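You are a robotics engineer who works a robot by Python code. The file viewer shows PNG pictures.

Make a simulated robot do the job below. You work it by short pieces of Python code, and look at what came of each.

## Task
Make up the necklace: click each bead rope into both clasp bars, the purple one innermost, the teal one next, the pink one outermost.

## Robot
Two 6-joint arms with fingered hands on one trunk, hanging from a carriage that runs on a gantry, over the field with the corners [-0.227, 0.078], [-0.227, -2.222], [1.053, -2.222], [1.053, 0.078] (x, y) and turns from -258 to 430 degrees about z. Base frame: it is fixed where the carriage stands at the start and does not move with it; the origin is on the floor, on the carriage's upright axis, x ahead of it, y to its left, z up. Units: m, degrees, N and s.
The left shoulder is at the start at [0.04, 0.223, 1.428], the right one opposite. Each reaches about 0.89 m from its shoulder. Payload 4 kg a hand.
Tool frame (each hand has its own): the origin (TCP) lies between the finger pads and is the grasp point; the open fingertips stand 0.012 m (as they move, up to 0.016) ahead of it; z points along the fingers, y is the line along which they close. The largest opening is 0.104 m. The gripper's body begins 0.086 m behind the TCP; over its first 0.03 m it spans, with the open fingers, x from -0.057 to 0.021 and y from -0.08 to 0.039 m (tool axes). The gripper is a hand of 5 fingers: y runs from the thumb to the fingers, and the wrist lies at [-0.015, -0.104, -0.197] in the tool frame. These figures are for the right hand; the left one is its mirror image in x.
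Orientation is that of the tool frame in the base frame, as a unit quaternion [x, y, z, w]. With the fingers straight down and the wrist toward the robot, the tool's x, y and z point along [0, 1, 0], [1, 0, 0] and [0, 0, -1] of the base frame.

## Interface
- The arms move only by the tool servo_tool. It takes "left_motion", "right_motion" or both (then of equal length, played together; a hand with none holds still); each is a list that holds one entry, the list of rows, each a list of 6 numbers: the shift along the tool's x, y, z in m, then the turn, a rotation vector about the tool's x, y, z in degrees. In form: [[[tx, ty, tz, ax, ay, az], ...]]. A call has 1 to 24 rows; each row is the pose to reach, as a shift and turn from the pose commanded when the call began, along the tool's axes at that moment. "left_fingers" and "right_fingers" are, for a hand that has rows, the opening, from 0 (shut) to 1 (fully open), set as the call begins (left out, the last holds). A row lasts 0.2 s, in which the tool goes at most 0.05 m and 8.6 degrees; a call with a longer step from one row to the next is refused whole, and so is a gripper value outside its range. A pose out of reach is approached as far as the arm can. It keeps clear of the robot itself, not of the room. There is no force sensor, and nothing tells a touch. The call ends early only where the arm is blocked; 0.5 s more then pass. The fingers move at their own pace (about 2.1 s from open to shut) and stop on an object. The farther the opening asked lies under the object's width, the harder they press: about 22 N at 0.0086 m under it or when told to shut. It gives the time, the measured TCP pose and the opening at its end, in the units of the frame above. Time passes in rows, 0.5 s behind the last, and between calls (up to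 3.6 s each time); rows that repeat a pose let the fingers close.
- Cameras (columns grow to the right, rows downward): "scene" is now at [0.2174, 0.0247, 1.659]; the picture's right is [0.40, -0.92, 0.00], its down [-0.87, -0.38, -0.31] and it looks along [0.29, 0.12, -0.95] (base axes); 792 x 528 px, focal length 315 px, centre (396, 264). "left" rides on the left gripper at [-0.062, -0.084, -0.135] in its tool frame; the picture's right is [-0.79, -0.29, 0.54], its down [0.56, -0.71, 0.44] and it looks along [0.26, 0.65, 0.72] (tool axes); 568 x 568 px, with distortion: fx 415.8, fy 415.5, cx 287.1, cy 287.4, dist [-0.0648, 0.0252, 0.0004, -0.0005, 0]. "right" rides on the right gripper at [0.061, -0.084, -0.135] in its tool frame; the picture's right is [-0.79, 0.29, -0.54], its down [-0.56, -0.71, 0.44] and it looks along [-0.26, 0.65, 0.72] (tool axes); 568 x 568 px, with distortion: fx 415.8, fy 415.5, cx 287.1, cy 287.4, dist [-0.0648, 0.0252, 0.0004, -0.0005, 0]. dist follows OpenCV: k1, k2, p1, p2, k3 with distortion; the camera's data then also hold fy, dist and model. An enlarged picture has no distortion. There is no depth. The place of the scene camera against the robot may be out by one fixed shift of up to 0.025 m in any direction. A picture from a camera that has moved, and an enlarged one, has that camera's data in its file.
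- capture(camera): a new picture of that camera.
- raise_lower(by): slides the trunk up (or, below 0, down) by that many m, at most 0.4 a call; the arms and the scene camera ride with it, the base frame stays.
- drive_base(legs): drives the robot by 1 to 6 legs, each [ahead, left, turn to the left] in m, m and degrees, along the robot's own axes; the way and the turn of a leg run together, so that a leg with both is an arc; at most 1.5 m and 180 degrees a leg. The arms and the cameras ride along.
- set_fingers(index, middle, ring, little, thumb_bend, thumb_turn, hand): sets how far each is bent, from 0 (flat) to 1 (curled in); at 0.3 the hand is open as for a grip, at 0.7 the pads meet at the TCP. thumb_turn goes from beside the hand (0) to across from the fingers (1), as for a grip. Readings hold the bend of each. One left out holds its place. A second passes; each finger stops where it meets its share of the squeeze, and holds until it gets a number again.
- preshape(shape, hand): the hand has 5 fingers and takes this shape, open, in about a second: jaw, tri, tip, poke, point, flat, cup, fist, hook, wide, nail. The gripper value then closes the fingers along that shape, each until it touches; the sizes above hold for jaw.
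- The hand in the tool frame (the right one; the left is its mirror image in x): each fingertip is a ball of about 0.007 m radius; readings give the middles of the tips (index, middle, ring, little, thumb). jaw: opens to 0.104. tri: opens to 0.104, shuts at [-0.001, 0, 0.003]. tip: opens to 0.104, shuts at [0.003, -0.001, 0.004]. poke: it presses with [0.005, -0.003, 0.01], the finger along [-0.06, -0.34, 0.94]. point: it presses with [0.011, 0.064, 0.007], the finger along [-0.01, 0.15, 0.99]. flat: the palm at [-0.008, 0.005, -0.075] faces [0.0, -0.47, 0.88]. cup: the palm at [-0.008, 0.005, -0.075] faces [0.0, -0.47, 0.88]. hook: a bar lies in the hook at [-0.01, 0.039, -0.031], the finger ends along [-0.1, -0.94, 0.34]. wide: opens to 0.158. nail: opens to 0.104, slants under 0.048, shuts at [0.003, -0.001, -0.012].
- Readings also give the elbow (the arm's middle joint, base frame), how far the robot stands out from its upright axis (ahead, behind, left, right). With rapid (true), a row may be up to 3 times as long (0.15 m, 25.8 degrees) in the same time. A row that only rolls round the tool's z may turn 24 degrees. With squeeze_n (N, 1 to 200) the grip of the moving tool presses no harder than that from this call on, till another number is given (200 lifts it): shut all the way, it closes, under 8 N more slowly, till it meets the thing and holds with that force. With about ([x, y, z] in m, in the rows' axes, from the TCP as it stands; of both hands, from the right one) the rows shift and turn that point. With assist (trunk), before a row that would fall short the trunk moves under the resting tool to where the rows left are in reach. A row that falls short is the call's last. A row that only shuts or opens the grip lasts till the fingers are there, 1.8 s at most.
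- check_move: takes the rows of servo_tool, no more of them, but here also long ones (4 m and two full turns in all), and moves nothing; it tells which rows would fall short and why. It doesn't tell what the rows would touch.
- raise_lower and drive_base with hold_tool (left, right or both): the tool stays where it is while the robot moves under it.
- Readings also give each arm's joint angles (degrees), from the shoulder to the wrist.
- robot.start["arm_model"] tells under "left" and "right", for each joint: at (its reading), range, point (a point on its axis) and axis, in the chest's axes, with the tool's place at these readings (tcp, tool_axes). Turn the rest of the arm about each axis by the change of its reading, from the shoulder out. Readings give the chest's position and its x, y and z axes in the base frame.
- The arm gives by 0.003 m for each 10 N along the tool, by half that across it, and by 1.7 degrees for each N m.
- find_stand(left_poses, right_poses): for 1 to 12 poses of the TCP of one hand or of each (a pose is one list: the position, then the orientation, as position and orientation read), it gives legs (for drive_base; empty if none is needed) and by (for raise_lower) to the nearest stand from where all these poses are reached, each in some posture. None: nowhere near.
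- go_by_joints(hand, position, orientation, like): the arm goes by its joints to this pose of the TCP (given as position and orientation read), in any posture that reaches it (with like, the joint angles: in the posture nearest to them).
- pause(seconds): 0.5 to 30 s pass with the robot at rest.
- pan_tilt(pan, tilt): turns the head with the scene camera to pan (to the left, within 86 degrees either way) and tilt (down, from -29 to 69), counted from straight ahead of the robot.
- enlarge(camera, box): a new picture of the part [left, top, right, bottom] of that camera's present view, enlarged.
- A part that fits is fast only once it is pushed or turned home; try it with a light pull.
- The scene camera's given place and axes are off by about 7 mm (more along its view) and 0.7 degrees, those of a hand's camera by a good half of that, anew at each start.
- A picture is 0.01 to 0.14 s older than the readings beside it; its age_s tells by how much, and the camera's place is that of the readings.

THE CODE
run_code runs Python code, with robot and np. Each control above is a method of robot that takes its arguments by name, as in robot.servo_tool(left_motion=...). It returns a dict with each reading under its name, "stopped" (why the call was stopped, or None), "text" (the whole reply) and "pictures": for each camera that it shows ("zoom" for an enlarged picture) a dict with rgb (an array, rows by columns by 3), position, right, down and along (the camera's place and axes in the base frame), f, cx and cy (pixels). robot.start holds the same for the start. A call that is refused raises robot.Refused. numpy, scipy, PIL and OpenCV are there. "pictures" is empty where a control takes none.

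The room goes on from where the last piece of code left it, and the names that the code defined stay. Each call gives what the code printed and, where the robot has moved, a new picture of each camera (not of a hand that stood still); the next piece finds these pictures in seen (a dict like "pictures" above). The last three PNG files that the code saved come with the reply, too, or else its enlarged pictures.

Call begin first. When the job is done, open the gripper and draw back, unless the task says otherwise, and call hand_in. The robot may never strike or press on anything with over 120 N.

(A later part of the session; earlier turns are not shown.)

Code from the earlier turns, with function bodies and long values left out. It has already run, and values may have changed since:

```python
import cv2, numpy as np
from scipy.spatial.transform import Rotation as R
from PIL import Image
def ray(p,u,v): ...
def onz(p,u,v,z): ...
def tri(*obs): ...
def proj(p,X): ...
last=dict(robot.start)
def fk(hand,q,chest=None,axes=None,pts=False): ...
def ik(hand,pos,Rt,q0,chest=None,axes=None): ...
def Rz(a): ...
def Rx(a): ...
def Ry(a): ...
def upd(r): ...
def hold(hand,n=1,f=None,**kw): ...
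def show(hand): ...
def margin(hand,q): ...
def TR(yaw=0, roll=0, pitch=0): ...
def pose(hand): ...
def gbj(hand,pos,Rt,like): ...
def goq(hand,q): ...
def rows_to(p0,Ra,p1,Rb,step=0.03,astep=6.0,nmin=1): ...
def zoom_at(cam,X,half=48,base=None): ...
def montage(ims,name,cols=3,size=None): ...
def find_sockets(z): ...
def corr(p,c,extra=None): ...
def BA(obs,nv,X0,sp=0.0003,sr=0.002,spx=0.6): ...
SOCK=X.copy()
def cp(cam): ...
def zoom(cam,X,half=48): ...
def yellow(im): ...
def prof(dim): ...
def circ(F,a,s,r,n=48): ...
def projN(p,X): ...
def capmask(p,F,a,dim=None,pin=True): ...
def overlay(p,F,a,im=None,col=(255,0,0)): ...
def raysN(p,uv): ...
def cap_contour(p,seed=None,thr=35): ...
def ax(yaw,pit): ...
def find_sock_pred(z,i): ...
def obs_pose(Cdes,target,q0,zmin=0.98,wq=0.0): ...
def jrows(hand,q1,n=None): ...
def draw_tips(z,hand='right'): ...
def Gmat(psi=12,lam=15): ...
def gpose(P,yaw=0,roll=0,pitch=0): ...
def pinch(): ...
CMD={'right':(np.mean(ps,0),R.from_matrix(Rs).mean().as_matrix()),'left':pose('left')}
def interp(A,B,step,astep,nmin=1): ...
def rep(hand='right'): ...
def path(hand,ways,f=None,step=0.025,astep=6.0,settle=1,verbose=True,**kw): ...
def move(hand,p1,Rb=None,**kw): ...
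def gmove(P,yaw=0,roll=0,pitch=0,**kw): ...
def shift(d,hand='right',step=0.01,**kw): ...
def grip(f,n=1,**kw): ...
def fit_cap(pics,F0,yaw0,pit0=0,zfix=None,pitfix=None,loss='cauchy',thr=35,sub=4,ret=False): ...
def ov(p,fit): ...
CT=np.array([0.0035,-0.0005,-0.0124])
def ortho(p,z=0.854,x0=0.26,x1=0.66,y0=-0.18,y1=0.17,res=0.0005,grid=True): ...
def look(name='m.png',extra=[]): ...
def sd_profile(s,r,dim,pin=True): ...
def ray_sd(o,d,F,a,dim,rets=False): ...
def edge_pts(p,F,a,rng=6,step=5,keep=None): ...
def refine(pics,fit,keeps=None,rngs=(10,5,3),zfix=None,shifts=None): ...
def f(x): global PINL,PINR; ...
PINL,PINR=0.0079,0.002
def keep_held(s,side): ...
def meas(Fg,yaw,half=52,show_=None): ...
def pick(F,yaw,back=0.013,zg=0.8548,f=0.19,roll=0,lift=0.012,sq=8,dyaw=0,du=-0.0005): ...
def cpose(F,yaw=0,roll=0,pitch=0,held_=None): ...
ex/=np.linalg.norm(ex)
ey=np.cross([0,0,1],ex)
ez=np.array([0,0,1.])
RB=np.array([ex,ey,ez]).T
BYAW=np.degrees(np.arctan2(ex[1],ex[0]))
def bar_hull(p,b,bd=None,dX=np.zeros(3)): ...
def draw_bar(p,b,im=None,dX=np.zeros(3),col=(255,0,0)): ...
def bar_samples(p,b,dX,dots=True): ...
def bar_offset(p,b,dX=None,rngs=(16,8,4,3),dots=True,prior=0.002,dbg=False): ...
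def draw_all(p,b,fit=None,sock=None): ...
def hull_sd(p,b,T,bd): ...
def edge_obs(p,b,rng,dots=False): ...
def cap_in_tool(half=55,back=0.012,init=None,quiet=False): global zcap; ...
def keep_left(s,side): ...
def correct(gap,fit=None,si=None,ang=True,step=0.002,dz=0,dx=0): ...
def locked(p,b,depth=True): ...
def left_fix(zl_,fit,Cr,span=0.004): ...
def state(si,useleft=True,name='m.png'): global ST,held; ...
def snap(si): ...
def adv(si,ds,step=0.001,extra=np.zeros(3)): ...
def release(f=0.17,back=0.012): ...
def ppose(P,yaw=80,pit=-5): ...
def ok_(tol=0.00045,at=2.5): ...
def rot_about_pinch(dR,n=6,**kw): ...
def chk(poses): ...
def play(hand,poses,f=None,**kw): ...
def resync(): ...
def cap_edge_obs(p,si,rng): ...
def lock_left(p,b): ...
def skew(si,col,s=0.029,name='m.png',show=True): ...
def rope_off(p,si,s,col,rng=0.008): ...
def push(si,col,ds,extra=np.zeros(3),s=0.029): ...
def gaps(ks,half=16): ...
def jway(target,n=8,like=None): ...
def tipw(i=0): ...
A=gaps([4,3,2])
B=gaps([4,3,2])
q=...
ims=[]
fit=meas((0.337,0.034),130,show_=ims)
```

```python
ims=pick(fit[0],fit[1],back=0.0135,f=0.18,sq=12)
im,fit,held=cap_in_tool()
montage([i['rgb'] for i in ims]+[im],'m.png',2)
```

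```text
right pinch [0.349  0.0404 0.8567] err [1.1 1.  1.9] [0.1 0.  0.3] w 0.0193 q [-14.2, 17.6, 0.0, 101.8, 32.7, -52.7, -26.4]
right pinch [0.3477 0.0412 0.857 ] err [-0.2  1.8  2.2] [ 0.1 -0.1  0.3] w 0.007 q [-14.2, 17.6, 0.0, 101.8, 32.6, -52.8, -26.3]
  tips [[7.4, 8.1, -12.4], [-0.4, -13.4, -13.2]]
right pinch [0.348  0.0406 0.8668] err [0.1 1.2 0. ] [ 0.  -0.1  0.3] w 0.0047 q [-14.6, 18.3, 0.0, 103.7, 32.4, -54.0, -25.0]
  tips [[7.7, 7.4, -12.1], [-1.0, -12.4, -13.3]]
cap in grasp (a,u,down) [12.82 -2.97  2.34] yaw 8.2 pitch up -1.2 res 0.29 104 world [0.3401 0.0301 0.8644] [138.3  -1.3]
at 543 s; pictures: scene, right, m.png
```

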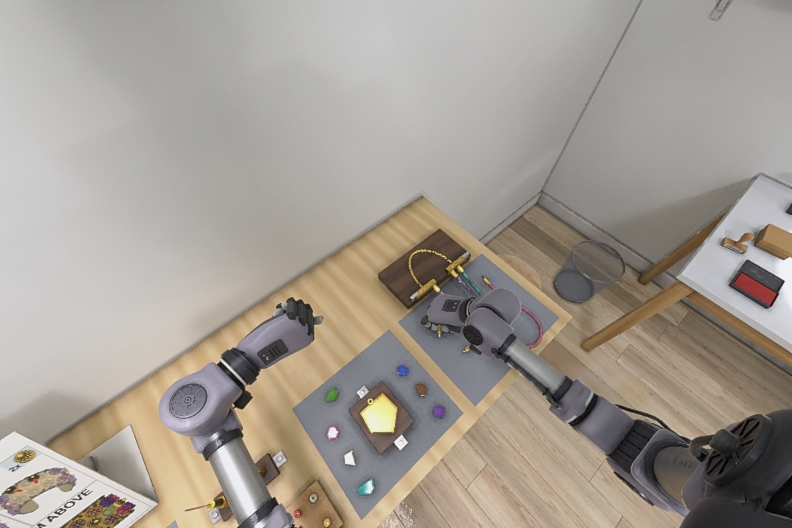

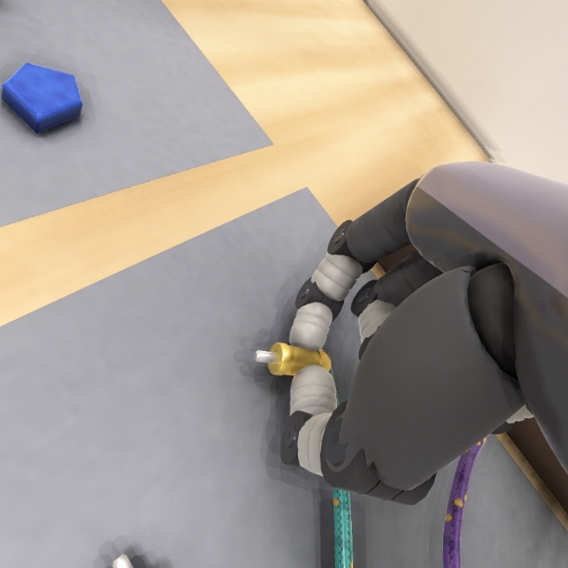

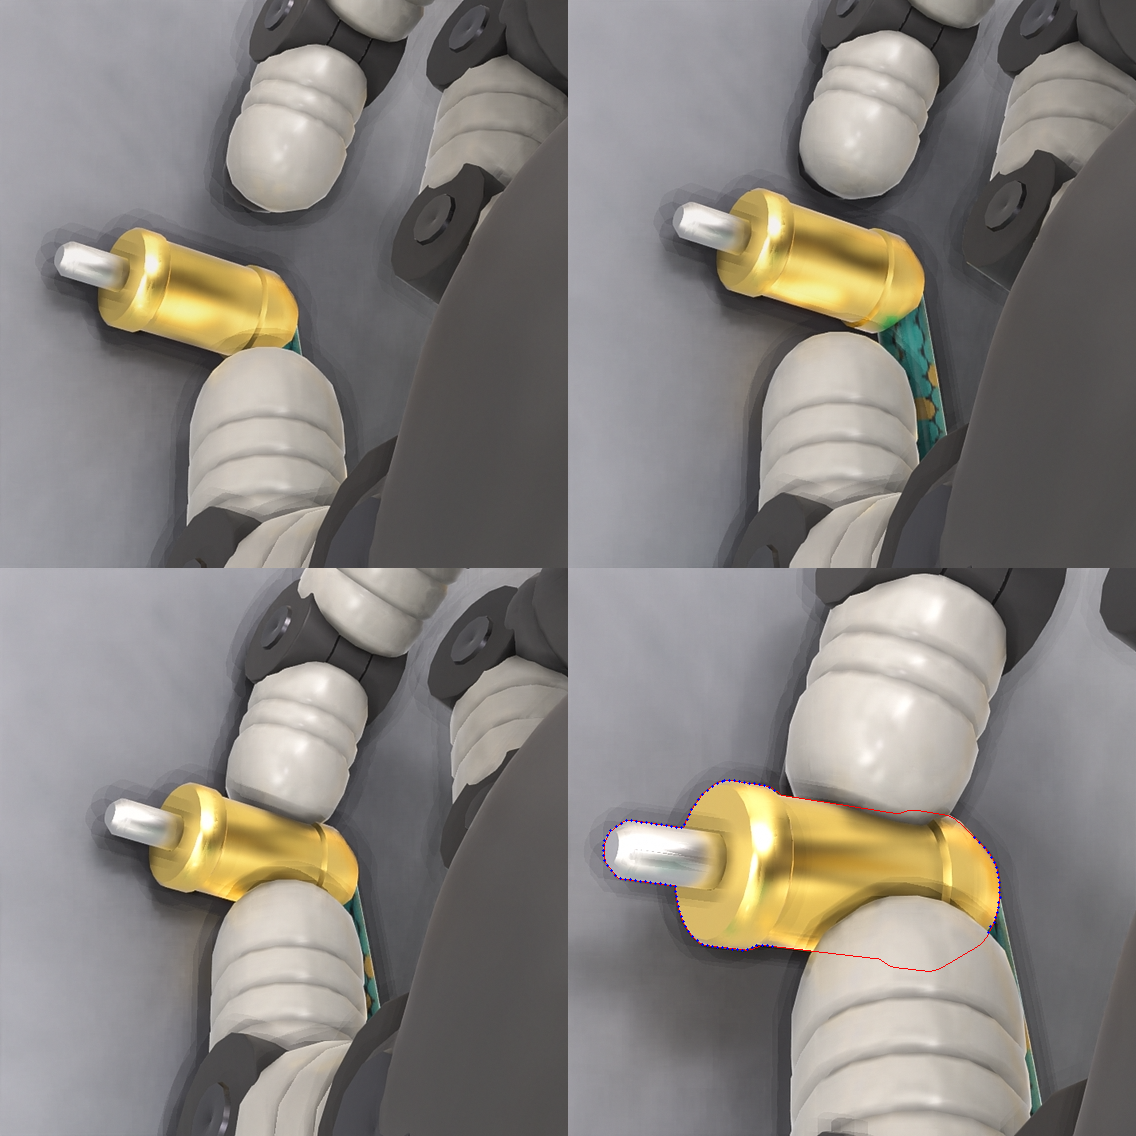

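```python
path('right',[gpose((0.348,0.042,0.885),120),gpose((0.348,0.045,0.895),94,0,16)],step=0.008,astep=5,settle=3)
zf=zoom('left',pinch()+ez*0.012,75);pF,RF=pose('right')
def rect(z,O,U,V,half=0.06,N=720):
    g=(np.arange(N)+0.5)/N*2*half-half;uu,vv=np.meshgrid(g,g)
    X=O+uu[...,None]*U+vv[...,None]*V;uv=projN(z,X.reshape(-1,3)).reshape(N,N,2).astype(np.float32)
    I=cv2.remap(z['rgb'],uv[...,0]-0.5,uv[...,1]-0.5,cv2.INTER_CUBIC)
    for t in np.arange(-half,half+1e-6,0.01):
        k=int((t+half)/(2*half)*N);c=(255,0,0) if abs(t)<1e-6 else (0,0,255)
        cv2.line(I,(k,0),(k,N),c,1);cv2.line(I,(0,k),(N,k),c,1)
        cv2.putText(I,'%d'%round(t*1000),(k+2,12),0,0.4,(255,0,0));cv2.putText(I,'%d'%round(t*1000),(2,k-2),0,0.4,(255,0,0))
    return I
print(CT,held,np.array(last['right_fingertips']))
I1=rect(zf,pF+RF@np.array([0.009,0,-0.012]),RF[:,1],RF[:,2]);I2=rect(zf,pF+RF@np.array([0.0,0,-0.012]),RF[:,1],RF[:,2])
montage([I1,I2],'m.png',2)
```

```text
right pinch [0.3486 0.0464 0.8946] err [ 0.6  1.4 -0.4] [-0.2 -0.1  0.4] w 0.0047 q [-16.4, 17.2, 0.0, 107.9, 20.2, -55.6, 20.4]
[ 0.0035 -0.0005 -0.0124] (array([ 0.015 , -0.0069, -0.0101]), array([ 0.9119, -0.4099,  0.0218])) [[ 0.0077  0.0074 -0.0121]
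 [-0.0102 -0.0021 -0.0586]
 [-0.0269 -0.004  -0.0651]
 [-0.0428 -0.0069 -0.0705]
 [-0.0014 -0.0112 -0.0142]]
at 547 s; pictures: scene, right, m.png
```

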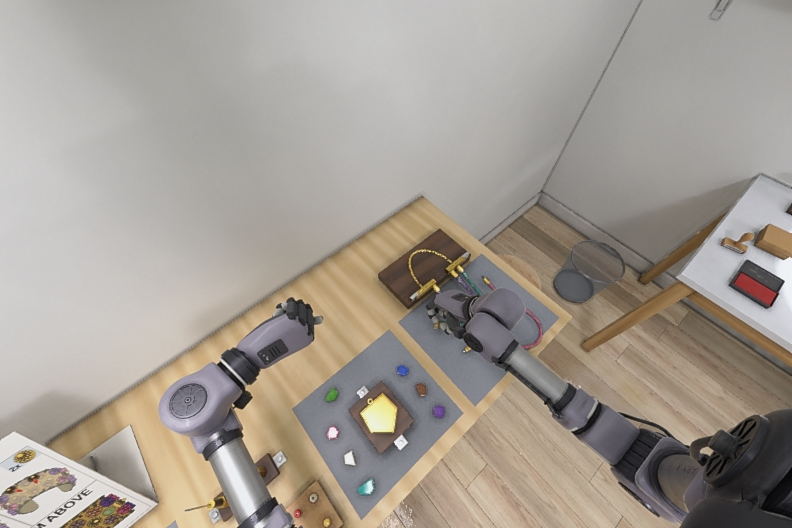

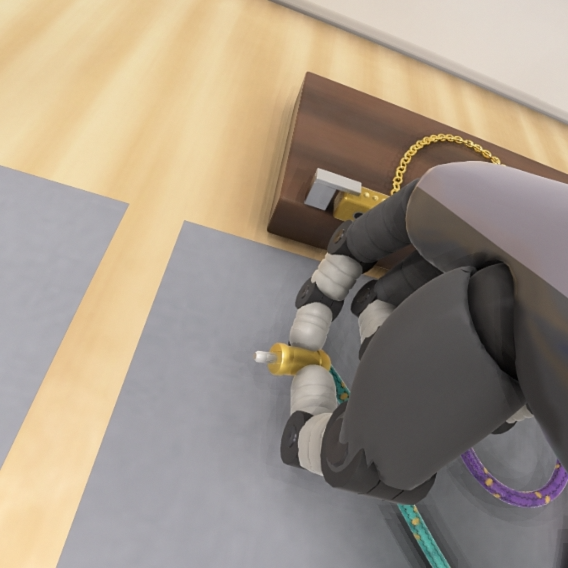

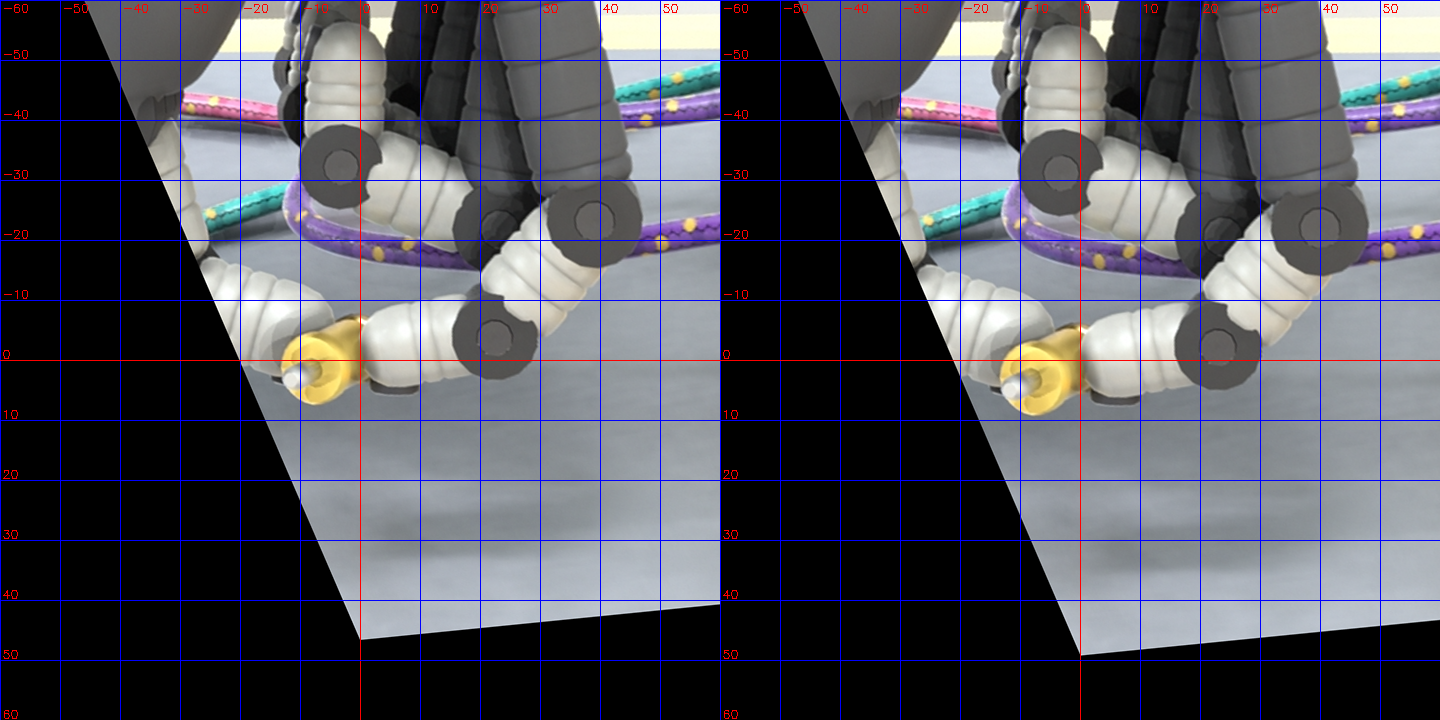

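```python
path('right',[gpose((0.35,0.068,0.91),94,0,16)],step=0.008,astep=5,settle=3)
zf=zoom('left',pinch()+ez*0.012,75);pF,RF=pose('right')
I1=rect(zf,pF+RF@np.array([0.009,0,-0.012]),RF[:,1],RF[:,2]);I2=rect(zf,pF+RF@np.array([0.0,0,-0.012]),RF[:,1],RF[:,2])
zr0=zoom('right',pinch()+ez*0.008,130);Image.fromarray(zr0['rgb']).save('r.png')
Image.fromarray(zf['rgb']).save('l.png')
montage([I1,I2],'m.png',2);print(np.array(last['right_fingertips']),last['right_bend'])
```

```text
right pinch [0.3509 0.0697 0.9095] err [ 0.9  1.7 -0.5] [-0.2 -0.1  0.4] w 0.0047 q [-12.5, 17.4, 0.0, 107.5, 20.6, -59.0, 20.6]
[[ 0.0077  0.0074 -0.0121]
 [-0.0102 -0.0021 -0.0586]
 [-0.0269 -0.004  -0.0651]
 [-0.0428 -0.0069 -0.0705]
 [-0.0014 -0.0112 -0.0142]] [0.75, 1.0, 1.0, 1.0, 0.5, 1.0]
at 549 s; pictures: scene, right, r.png, l.png, m.png
```

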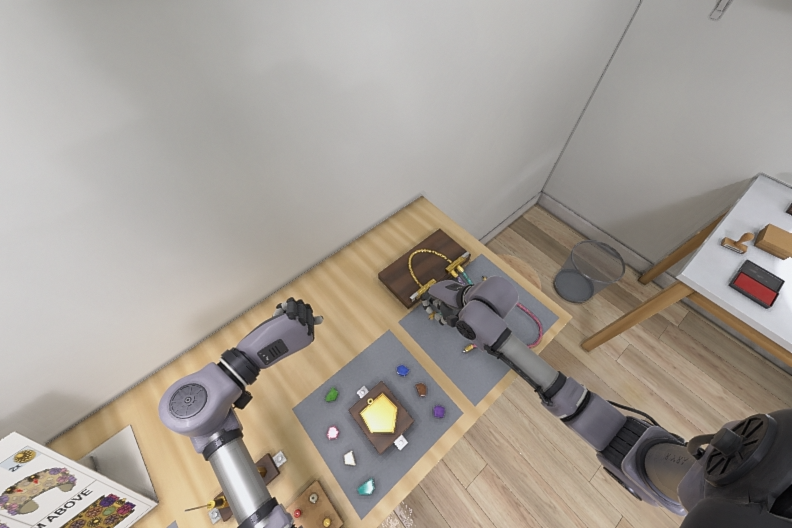

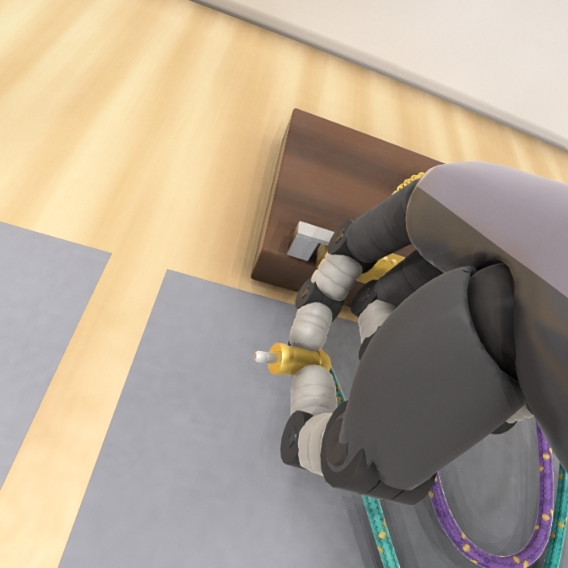

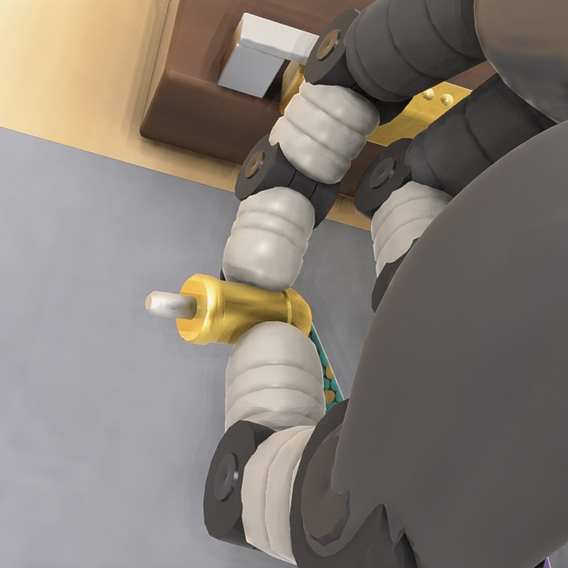

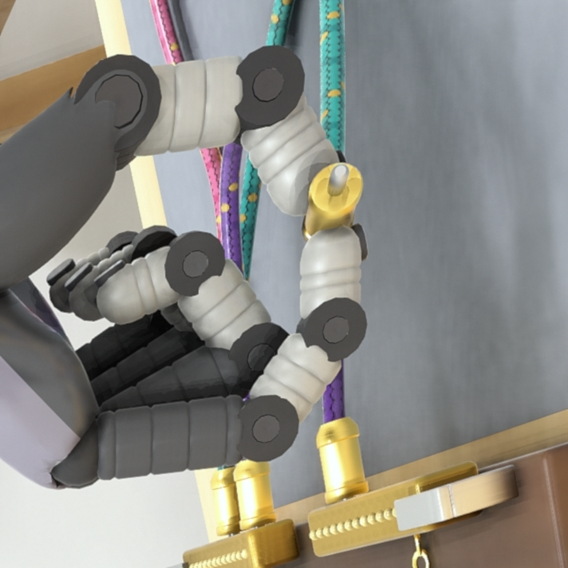

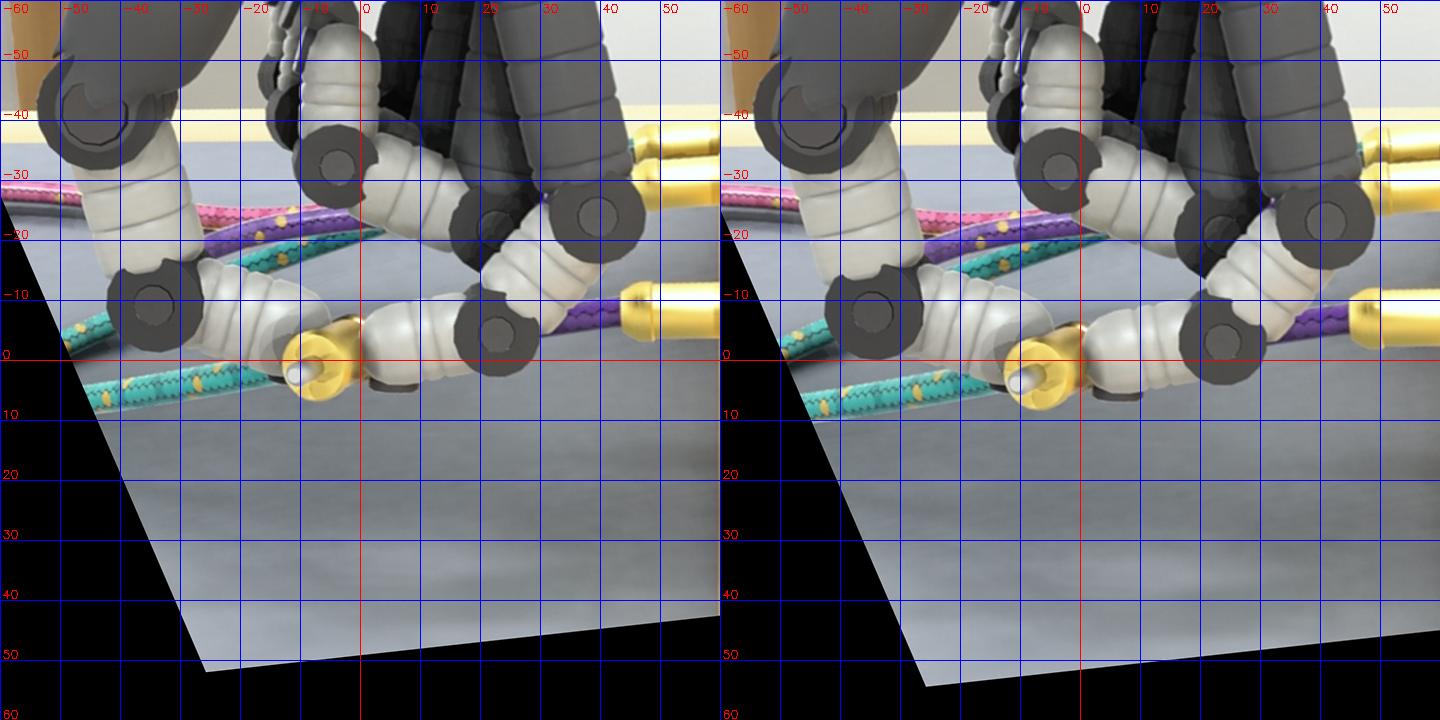

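```python
def rayd(p,u,v):
    d=p['along']+(u-p['cx'])/p['f']*p['right']+(v-p['cy'])/p['f']*p['down'];return d/np.linalg.norm(d)
tipW=pF+RF@(held[0]+held[1]*PINL)
d=rayd(zf,337,180);CL=zf['position']+((tipW-zf['position'])-d*((tipW-zf['position'])@d));print('left cam shift',(CL-zf['position'])*1000, proj(zr0,tipW))
def tri2(l,r):
    d1=rayd(zf,*l);d2=rayd(zr0,*r);A=np.zeros((3,3));b=np.zeros(3)
    for C,dd in ((CL,d1),(zr0['position'],d2)):
        M=np.eye(3)-np.outer(dd,dd);A+=M;b+=M@C
    X=np.linalg.solve(A,b);e=np.linalg.norm(np.cross(X-CL,d1));return RF.T@(X-pF),e
K={}
for n,l,r in (('tIP',(268,84),(226,477)),('tMCP',(118,102),(322,495)),('iDIP',(336,329),(256,163)),('iPIP',(266,427),(330,43)),('mPIP',(259,354),(382,172))):
    K[n],e=tri2(l,r);print(n,(K[n]*1000).round(1),round(e*1000,2))
```

```text
left cam shift [-1.0819 -0.3014 -2.2542] [154.3249 292.3553]
tIP [  4.1 -35.  -18. ] 0.0
tMCP [  9.2 -45.1 -50.5] 0.71
iDIP [ 15.1  21.9 -14.7] 0.32
iPIP [ 18.   37.9 -34.5] 0.47
mPIP [ -1.5  22.8 -30.8] 0.34
at 549 s; pictures: none, as the robot has not moved
```

```python
path('right',[cpose((0.35,0.06,0.905),80,0),cpose((0.365,0.075,0.902),35,-5),cpose(SOCK[1]-ey*0.040+ez*0.010,BYAW,-10)],step=0.01,astep=6,settle=1)
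path('right',[cpose(SOCK[1]-ey*0.024+ez*0.001,BYAW,-12)],step=0.005,astep=4,settle=3)
state(1);print(held)
```

```text
right pinch [0.3943 0.0815 0.901 ] err [0.8 0.4 0.3] [-0.3 -0.2  0.4] w 0.0045 q [12.1, -4.7, 0.0, 69.0, -48.0, -97.9, 117.5]
right pinch [0.3936 0.0977 0.8913] err [ 0.1  0.6 -0.4] [-0.1 -0.1  0.2] w 0.0045 q [15.3, -4.8, 0.0, 62.0, -49.3, -95.8, 120.8]
lock right [-0.14 -1.05 -0.23] 0.48 left [ 0.21 -1.06  0.47] w 0.0045 cam diff [0. 0. 0.]
right only front-socket mm [ -0.68 -21.28   1.19] tip [ -0.73 -13.38   1.02] yaw,pitch [ 0.4 -1.2] 0.2
left fix: depth 0.40 mm, pitch +1.5, score 7.0 (next 6.0)
both       front-socket mm [ -0.48 -21.47   0.9 ] tip [ -0.53 -13.57   0.94] yaw,pitch [0.4 0.3] 0.2
(array([ 0.0157, -0.0079, -0.0106]), array([ 0.9083, -0.4164,  0.04  ]))
at 555 s; pictures: scene, right, m.png
```

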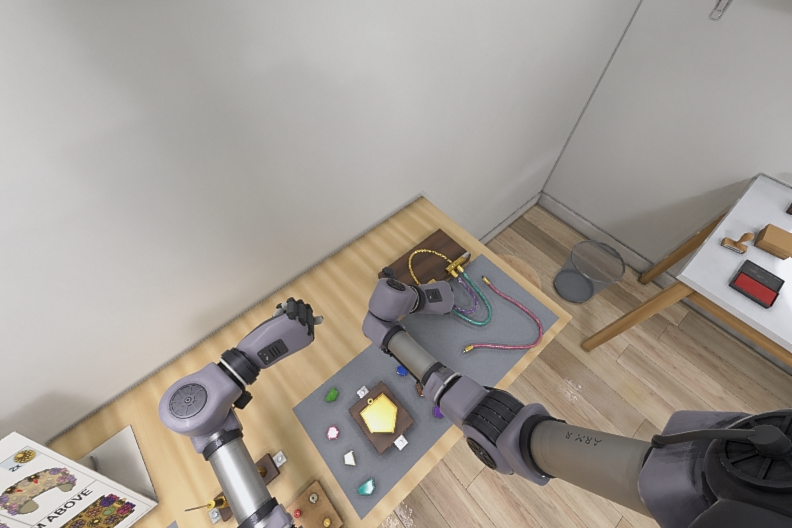

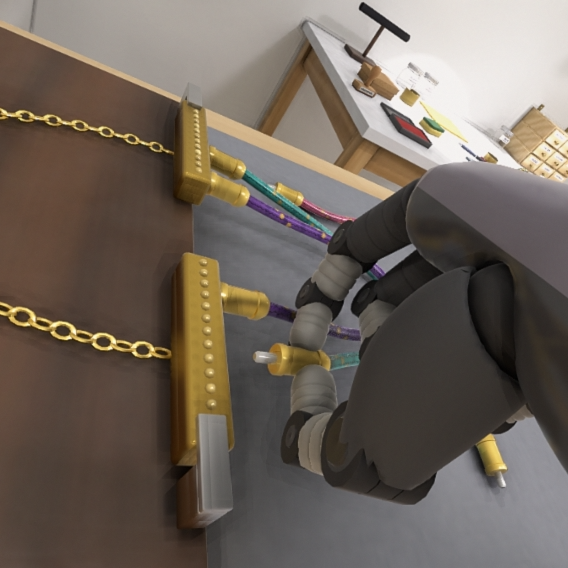

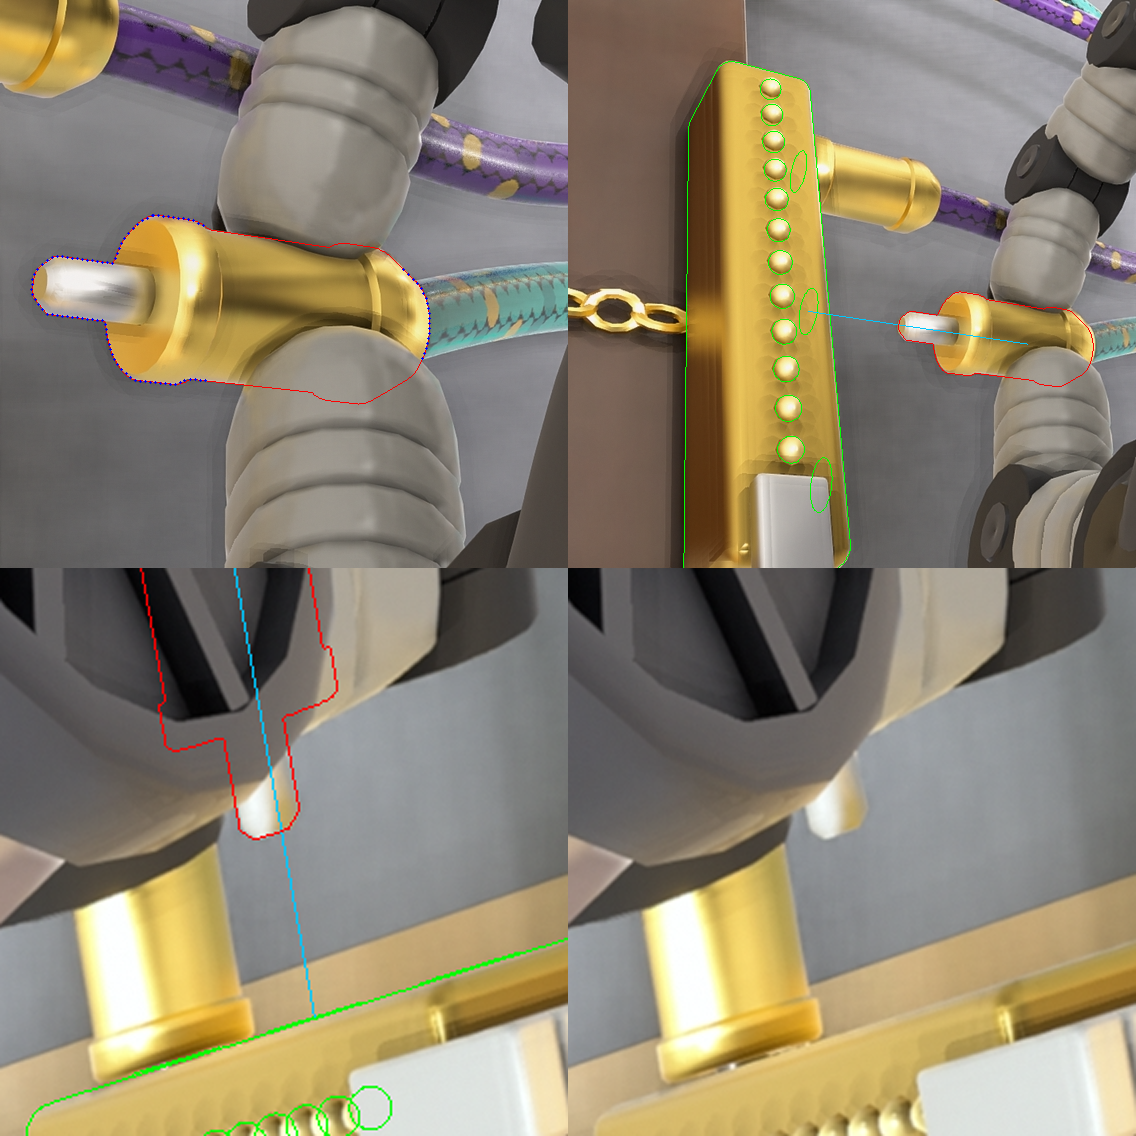

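```python
grip(0.0,3,squeeze_n=14)
path('right',[cpose(SOCK[1]-ey*0.024,BYAW,-25)],step=0.005,astep=3,settle=3)
state(1,useleft=False)
correct(0.006,dz=0.0004)
state(1,useleft=False);print(ok_(),held)
```

```text
right pinch [0.3936 0.0976 0.8913] err [ 0.1  0.5 -0.4] [-0.1 -0.1  0.2] w 0.004 q [15.2, -4.8, 0.0, 62.0, -49.3, -95.8, 120.8]
  tips [[5.4, 7.3, -12.1], [-1.7, -11.4, -13.6]]
right pinch [0.3933 0.0966 0.891 ] err [-0.6  0.7  0.8] [-0.2 -0.2  0.3] w 0.004 q [16.1, -6.7, 0.0, 51.9, -62.8, -94.3, 132.1]
lock right [ 0.26 -1.4  -1.1 ] 0.41 left [0. 0. 0.] w 0.004 cam diff [0. 0. 0.]
right only front-socket mm [  0.51 -23.74  -0.65] tip [  0.8  -15.87  -0.01] yaw,pitch [-2.1  4.6] 0.74
right pinch [0.394  0.1064 0.8923] err [ 0.2  0.2 -0.1] [ 0.  -0.4  0.3] w 0.004 q [19.0, -6.5, 0.0, 47.6, -63.3, -94.7, 128.5]
lock right [-0.16 -1.77 -1.22] 0.37 left [0. 0. 0.] w 0.004 cam diff [0. 0. 0.]
right only front-socket mm [ -0.35 -12.88   1.04] tip [-0.93 -5.03  0.43] yaw,pitch [ 4.2 -4.4] 0.31
(np.False_, np.float64(0.005026782824317061)) (array([ 0.0148, -0.0081, -0.0097]), array([ 0.8972, -0.441 ,  0.0223]))
at 559 s; pictures: scene, right, m.png
```

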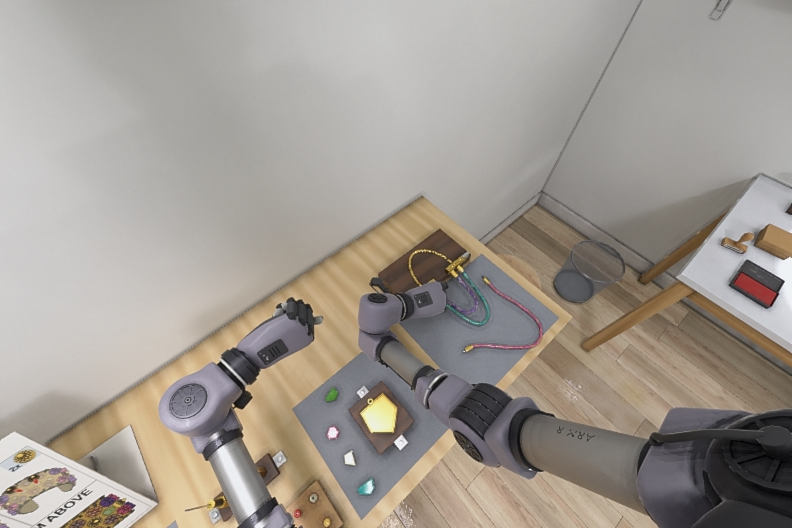

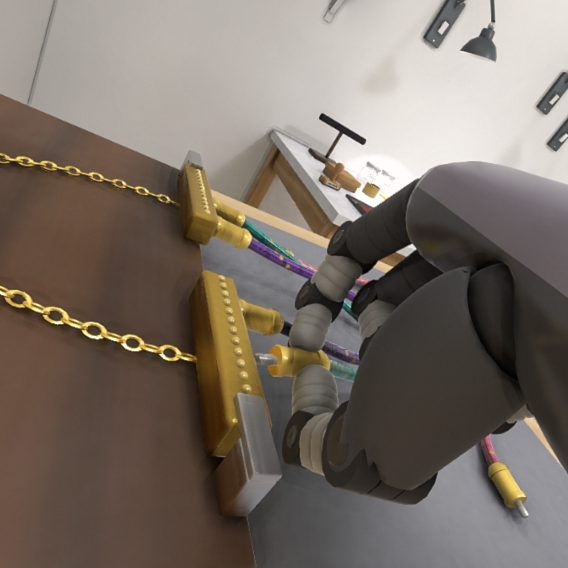

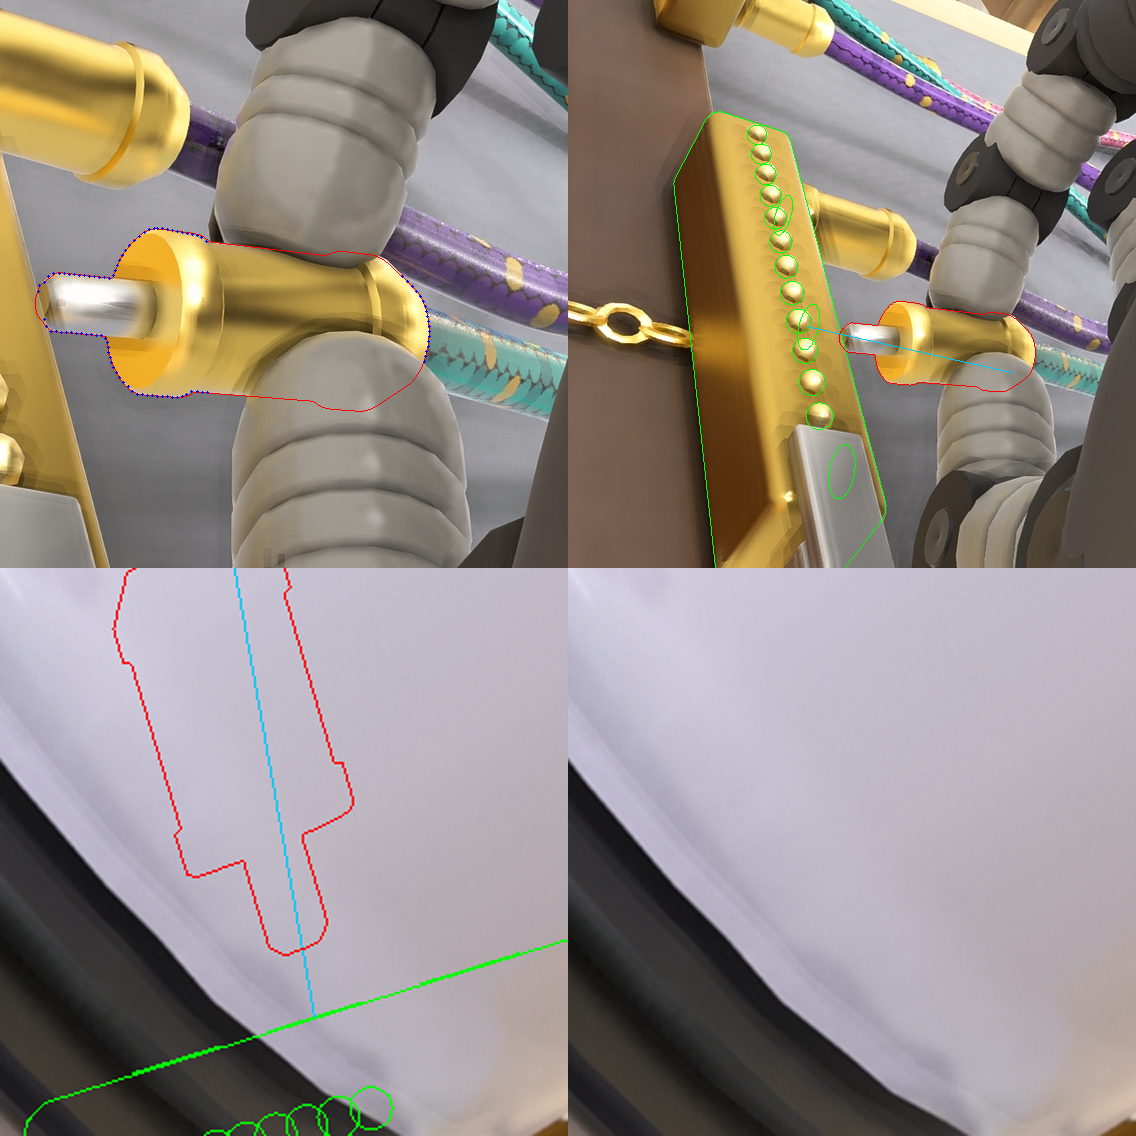

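```python
correct(0.0068,dz=0.0004)
state(1,useleft=False);print(ok_(),held)
```

```text
right pinch [0.3925 0.1046 0.8899] err [-0.8  0.6 -0.7] [-0.2  0.1  0.2] w 0.004 q [19.4, -6.6, 0.0, 47.3, -61.1, -95.7, 134.2]
lock right [-0.75 -0.88 -1.89] 0.29 left [0. 0. 0.] w 0.004 cam diff [0. 0. 0.]
right only front-socket mm [ -0.36 -14.74  -0.73] tip [-0.28 -6.85 -0.83] yaw,pitch [-0.5 -0.7] 0.32
(np.False_, np.float64(0.006845058142267415)) (array([ 0.0149, -0.0087, -0.0087]), array([ 0.8984, -0.4378,  0.0346]))
at 561 s; pictures: scene, right, m.png
```

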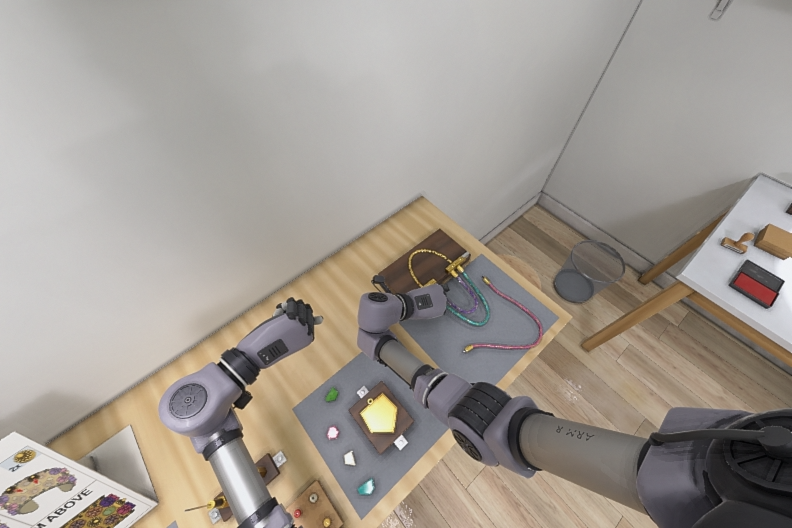

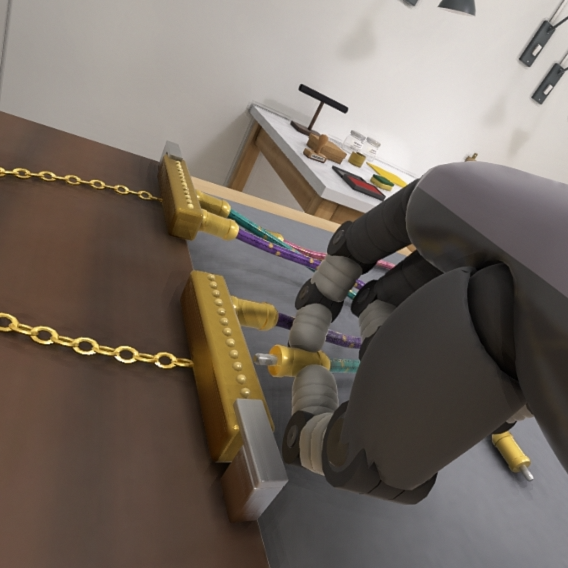

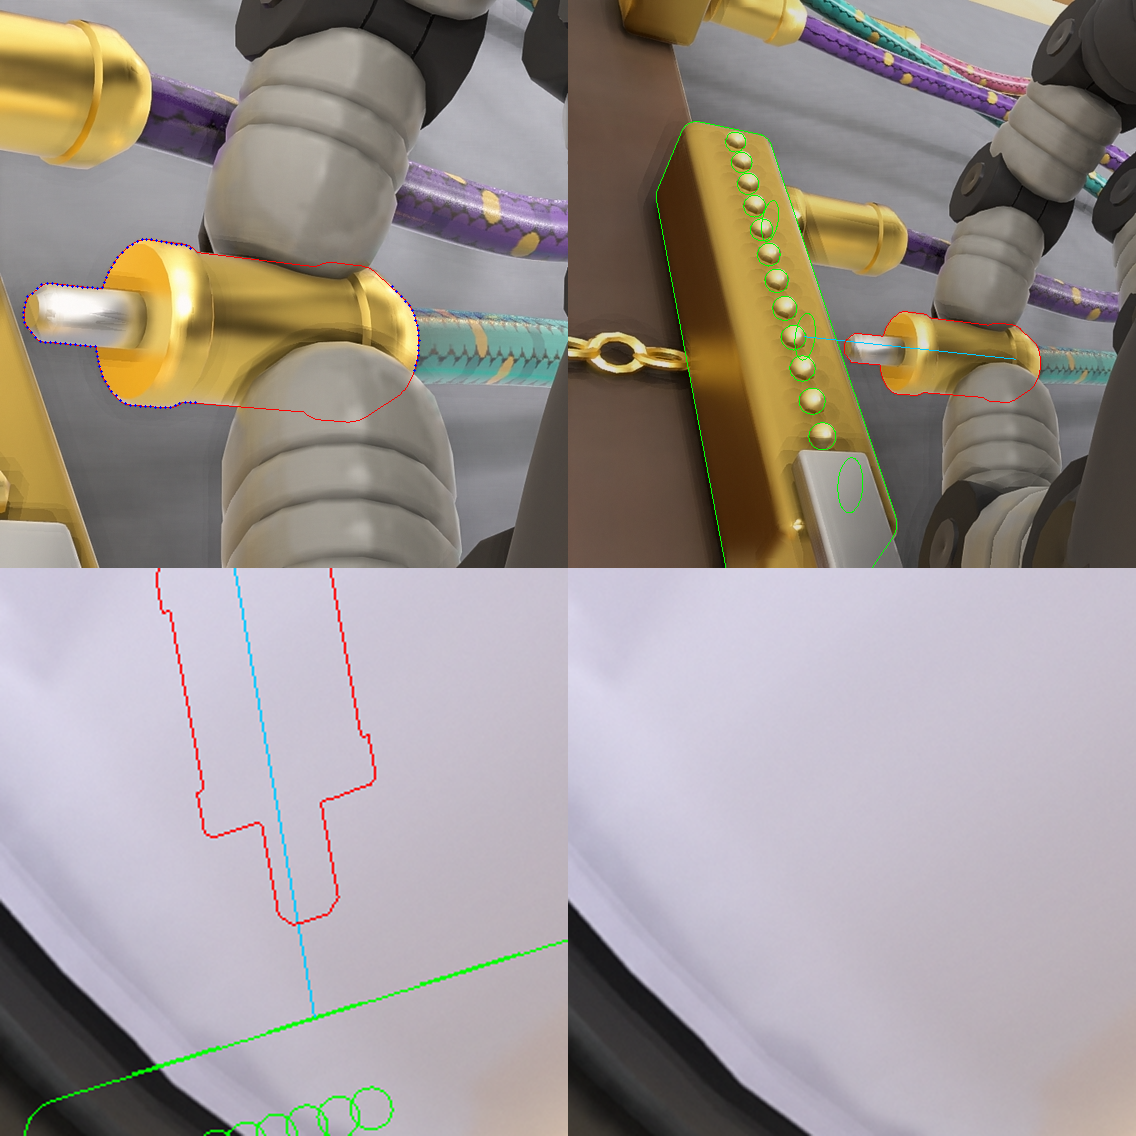

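```python
def remember():
    global REL
    Rt=pose('right')[1];fit=ST['fit'];a=ax(*np.radians(fit[1:3]));C=ST['zr']['position']
    REL=(Rt.T@(fit[0]-C),Rt.T@a,Rt.T@(fit[0]-a*0.0128-C))
def track(si,pr=True):
    b=si//3;zr_=locked(zoom('right',SOCK[si]-ey*0.004+ez*0.008,110),b);Rt=pose('right')[1];C=zr_['position']
    F=C+Rt@REL[0];a=Rt@REL[1];Pp=C+Rt@REL[2]
    e=((F+a*PINL-SOCK[si])@RB,(Pp-SOCK[si])@RB)
    if pr: print('   rigid tip',(e[0]*1000).round(2),'pinch pt',(e[1]*1000).round(2),'lock res',round(zr_['res'],2))
    z2=zoom('right',SOCK[si]-ey*0.008-ex*0.006,85);z2=dict(z2);z2['position']=z2['position']-zr_['dX']
    I=z2['rgb'].copy();a_=projN(z2,np.array([SOCK[si],SOCK[si]-ey*0.035]))
    cv2.line(I,tuple(a_[0].astype(int)),tuple(a_[1].astype(int)),(255,0,0),1)
    for s in (0,0.022):
        u,v=proj(z2,SOCK[si]-ey*s).astype(int);cv2.circle(I,(int(u),int(v)),3,(0,0,255),-1)
    return e,I
remember()
correct(0.002,dz=0.0004,ang=False)
e,I1=track(1)
shift(-ex*e[0][0]+ez*(0.0004-e[0][2]),step=0.001,settle=3)
e,I2=track(1)
montage([I1,I2],'m.png',2)
```

```text
right pinch [0.3911 0.1087 0.8916] err [-2.5 -0.1 -0.3] [-0.2  0.1  0.2] w 0.0033 q [20.4, -6.6, 0.0, 46.1, -61.0, -95.7, 134.4]
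   rigid tip [-0.55 -1.62  0.7 ] pinch pt [ -0.74 -22.32   0.97] lock res 0.27
right pinch [0.3937 0.1098 0.8913] err [-0.4  1.  -0.3] [-0.2  0.1  0.2] w 0.0033 q [20.4, -6.4, 0.0, 46.1, -60.9, -95.6, 134.3]
   rigid tip [ 0.91 -1.53  0.67] pinch pt [  0.72 -22.22   0.94] lock res 0.34
at 563 s; pictures: scene, right, m.png
```

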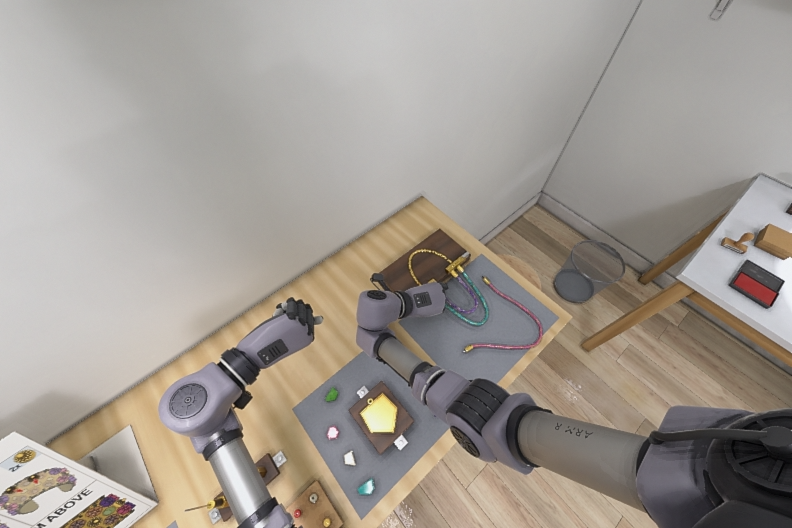

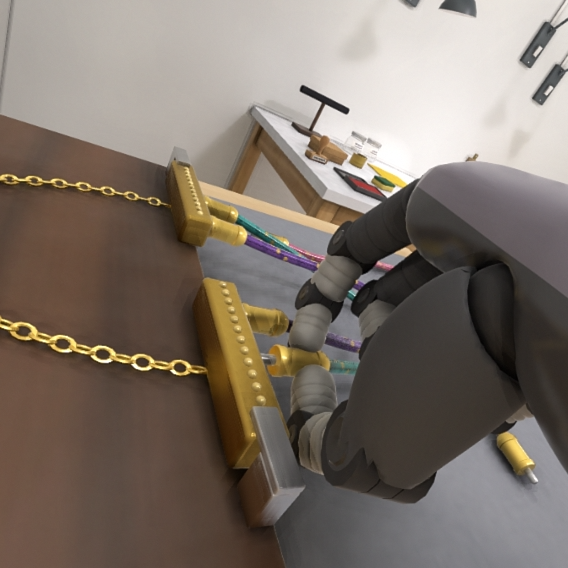

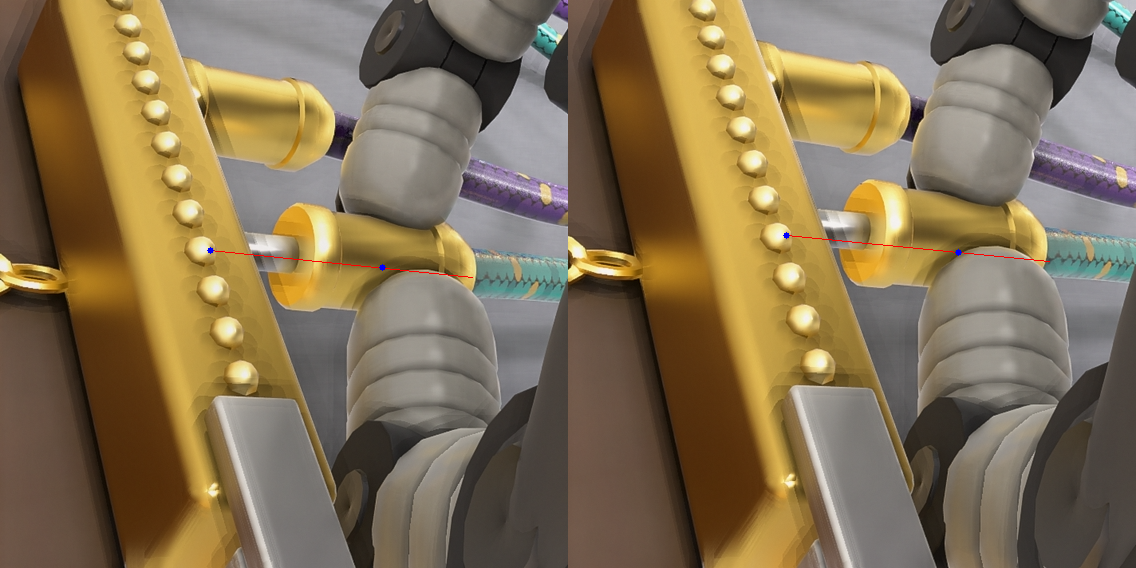

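```python
def rot_about(Pw,dR,n=4,add=np.zeros(3),settle=2,**kw):
    p,Rt=CMD['right'];rv=R.from_matrix(dR).as_rotvec();P=[]
    for k in range(1,n+1):
        Q=R.from_rotvec(rv*k/n).as_matrix();P.append((Pw+Q@(p-Pw)+add*k/n,Q@Rt))
    play('right',P+[P[-1]]*settle,**kw);rep()
def cmdpt(s):
    p,Rt=CMD['right'];return p+Rt@(held[0]+held[1]*s)
upv=-CMD['right'][1][:,2]
rot_about(cmdpt(PINL),R.from_rotvec(upv*np.radians(5)).as_matrix(),n=3,add=-ex*0.0006-ez*0.0003)
e,I1=track(1)
shift(ey*0.0025-ex*e[0][0]*0.7+ez*(0.0004-e[0][2])*0.7,step=0.001,settle=2);e,I2=track(1)
shift(ey*0.002,step=0.001,settle=2);e,I3=track(1)
montage([I1,I2,I3],'m.png',3)
```

```text
right pinch [0.3954 0.1108 0.8922] err [0.2 1.7 0.1] [-0.2 -0.1  0.1] w 0.0033 q [18.7, -6.5, 0.0, 48.1, -63.2, -93.4, 129.9]
   rigid tip [-0.28 -1.53 -0.17] pinch pt [  1.12 -22.15   0.87] lock res 0.43
right pinch [0.3952 0.1118 0.8927] err [-0.2  0.2  0.2] [-0.2 -0.1  0.1] w 0.0033 q [19.1, -6.4, 0.0, 47.8, -63.1, -93.4, 129.9]
   rigid tip [-0.12  0.23  0.67] pinch pt [  1.29 -20.4    1.71] lock res 0.3
right pinch [0.3958 0.1136 0.8922] err [ 0.4  0.  -0.3] [-0.2 -0.2  0.3] w 0.003 q [19.5, -6.3, 0.0, 47.3, -63.0, -93.4, 130.0]
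   rigid tip [0.69 2.66 1.09] pinch pt [  2.16 -17.96   2.12] lock res 0.37
at 566 s; pictures: scene, right, m.png
```

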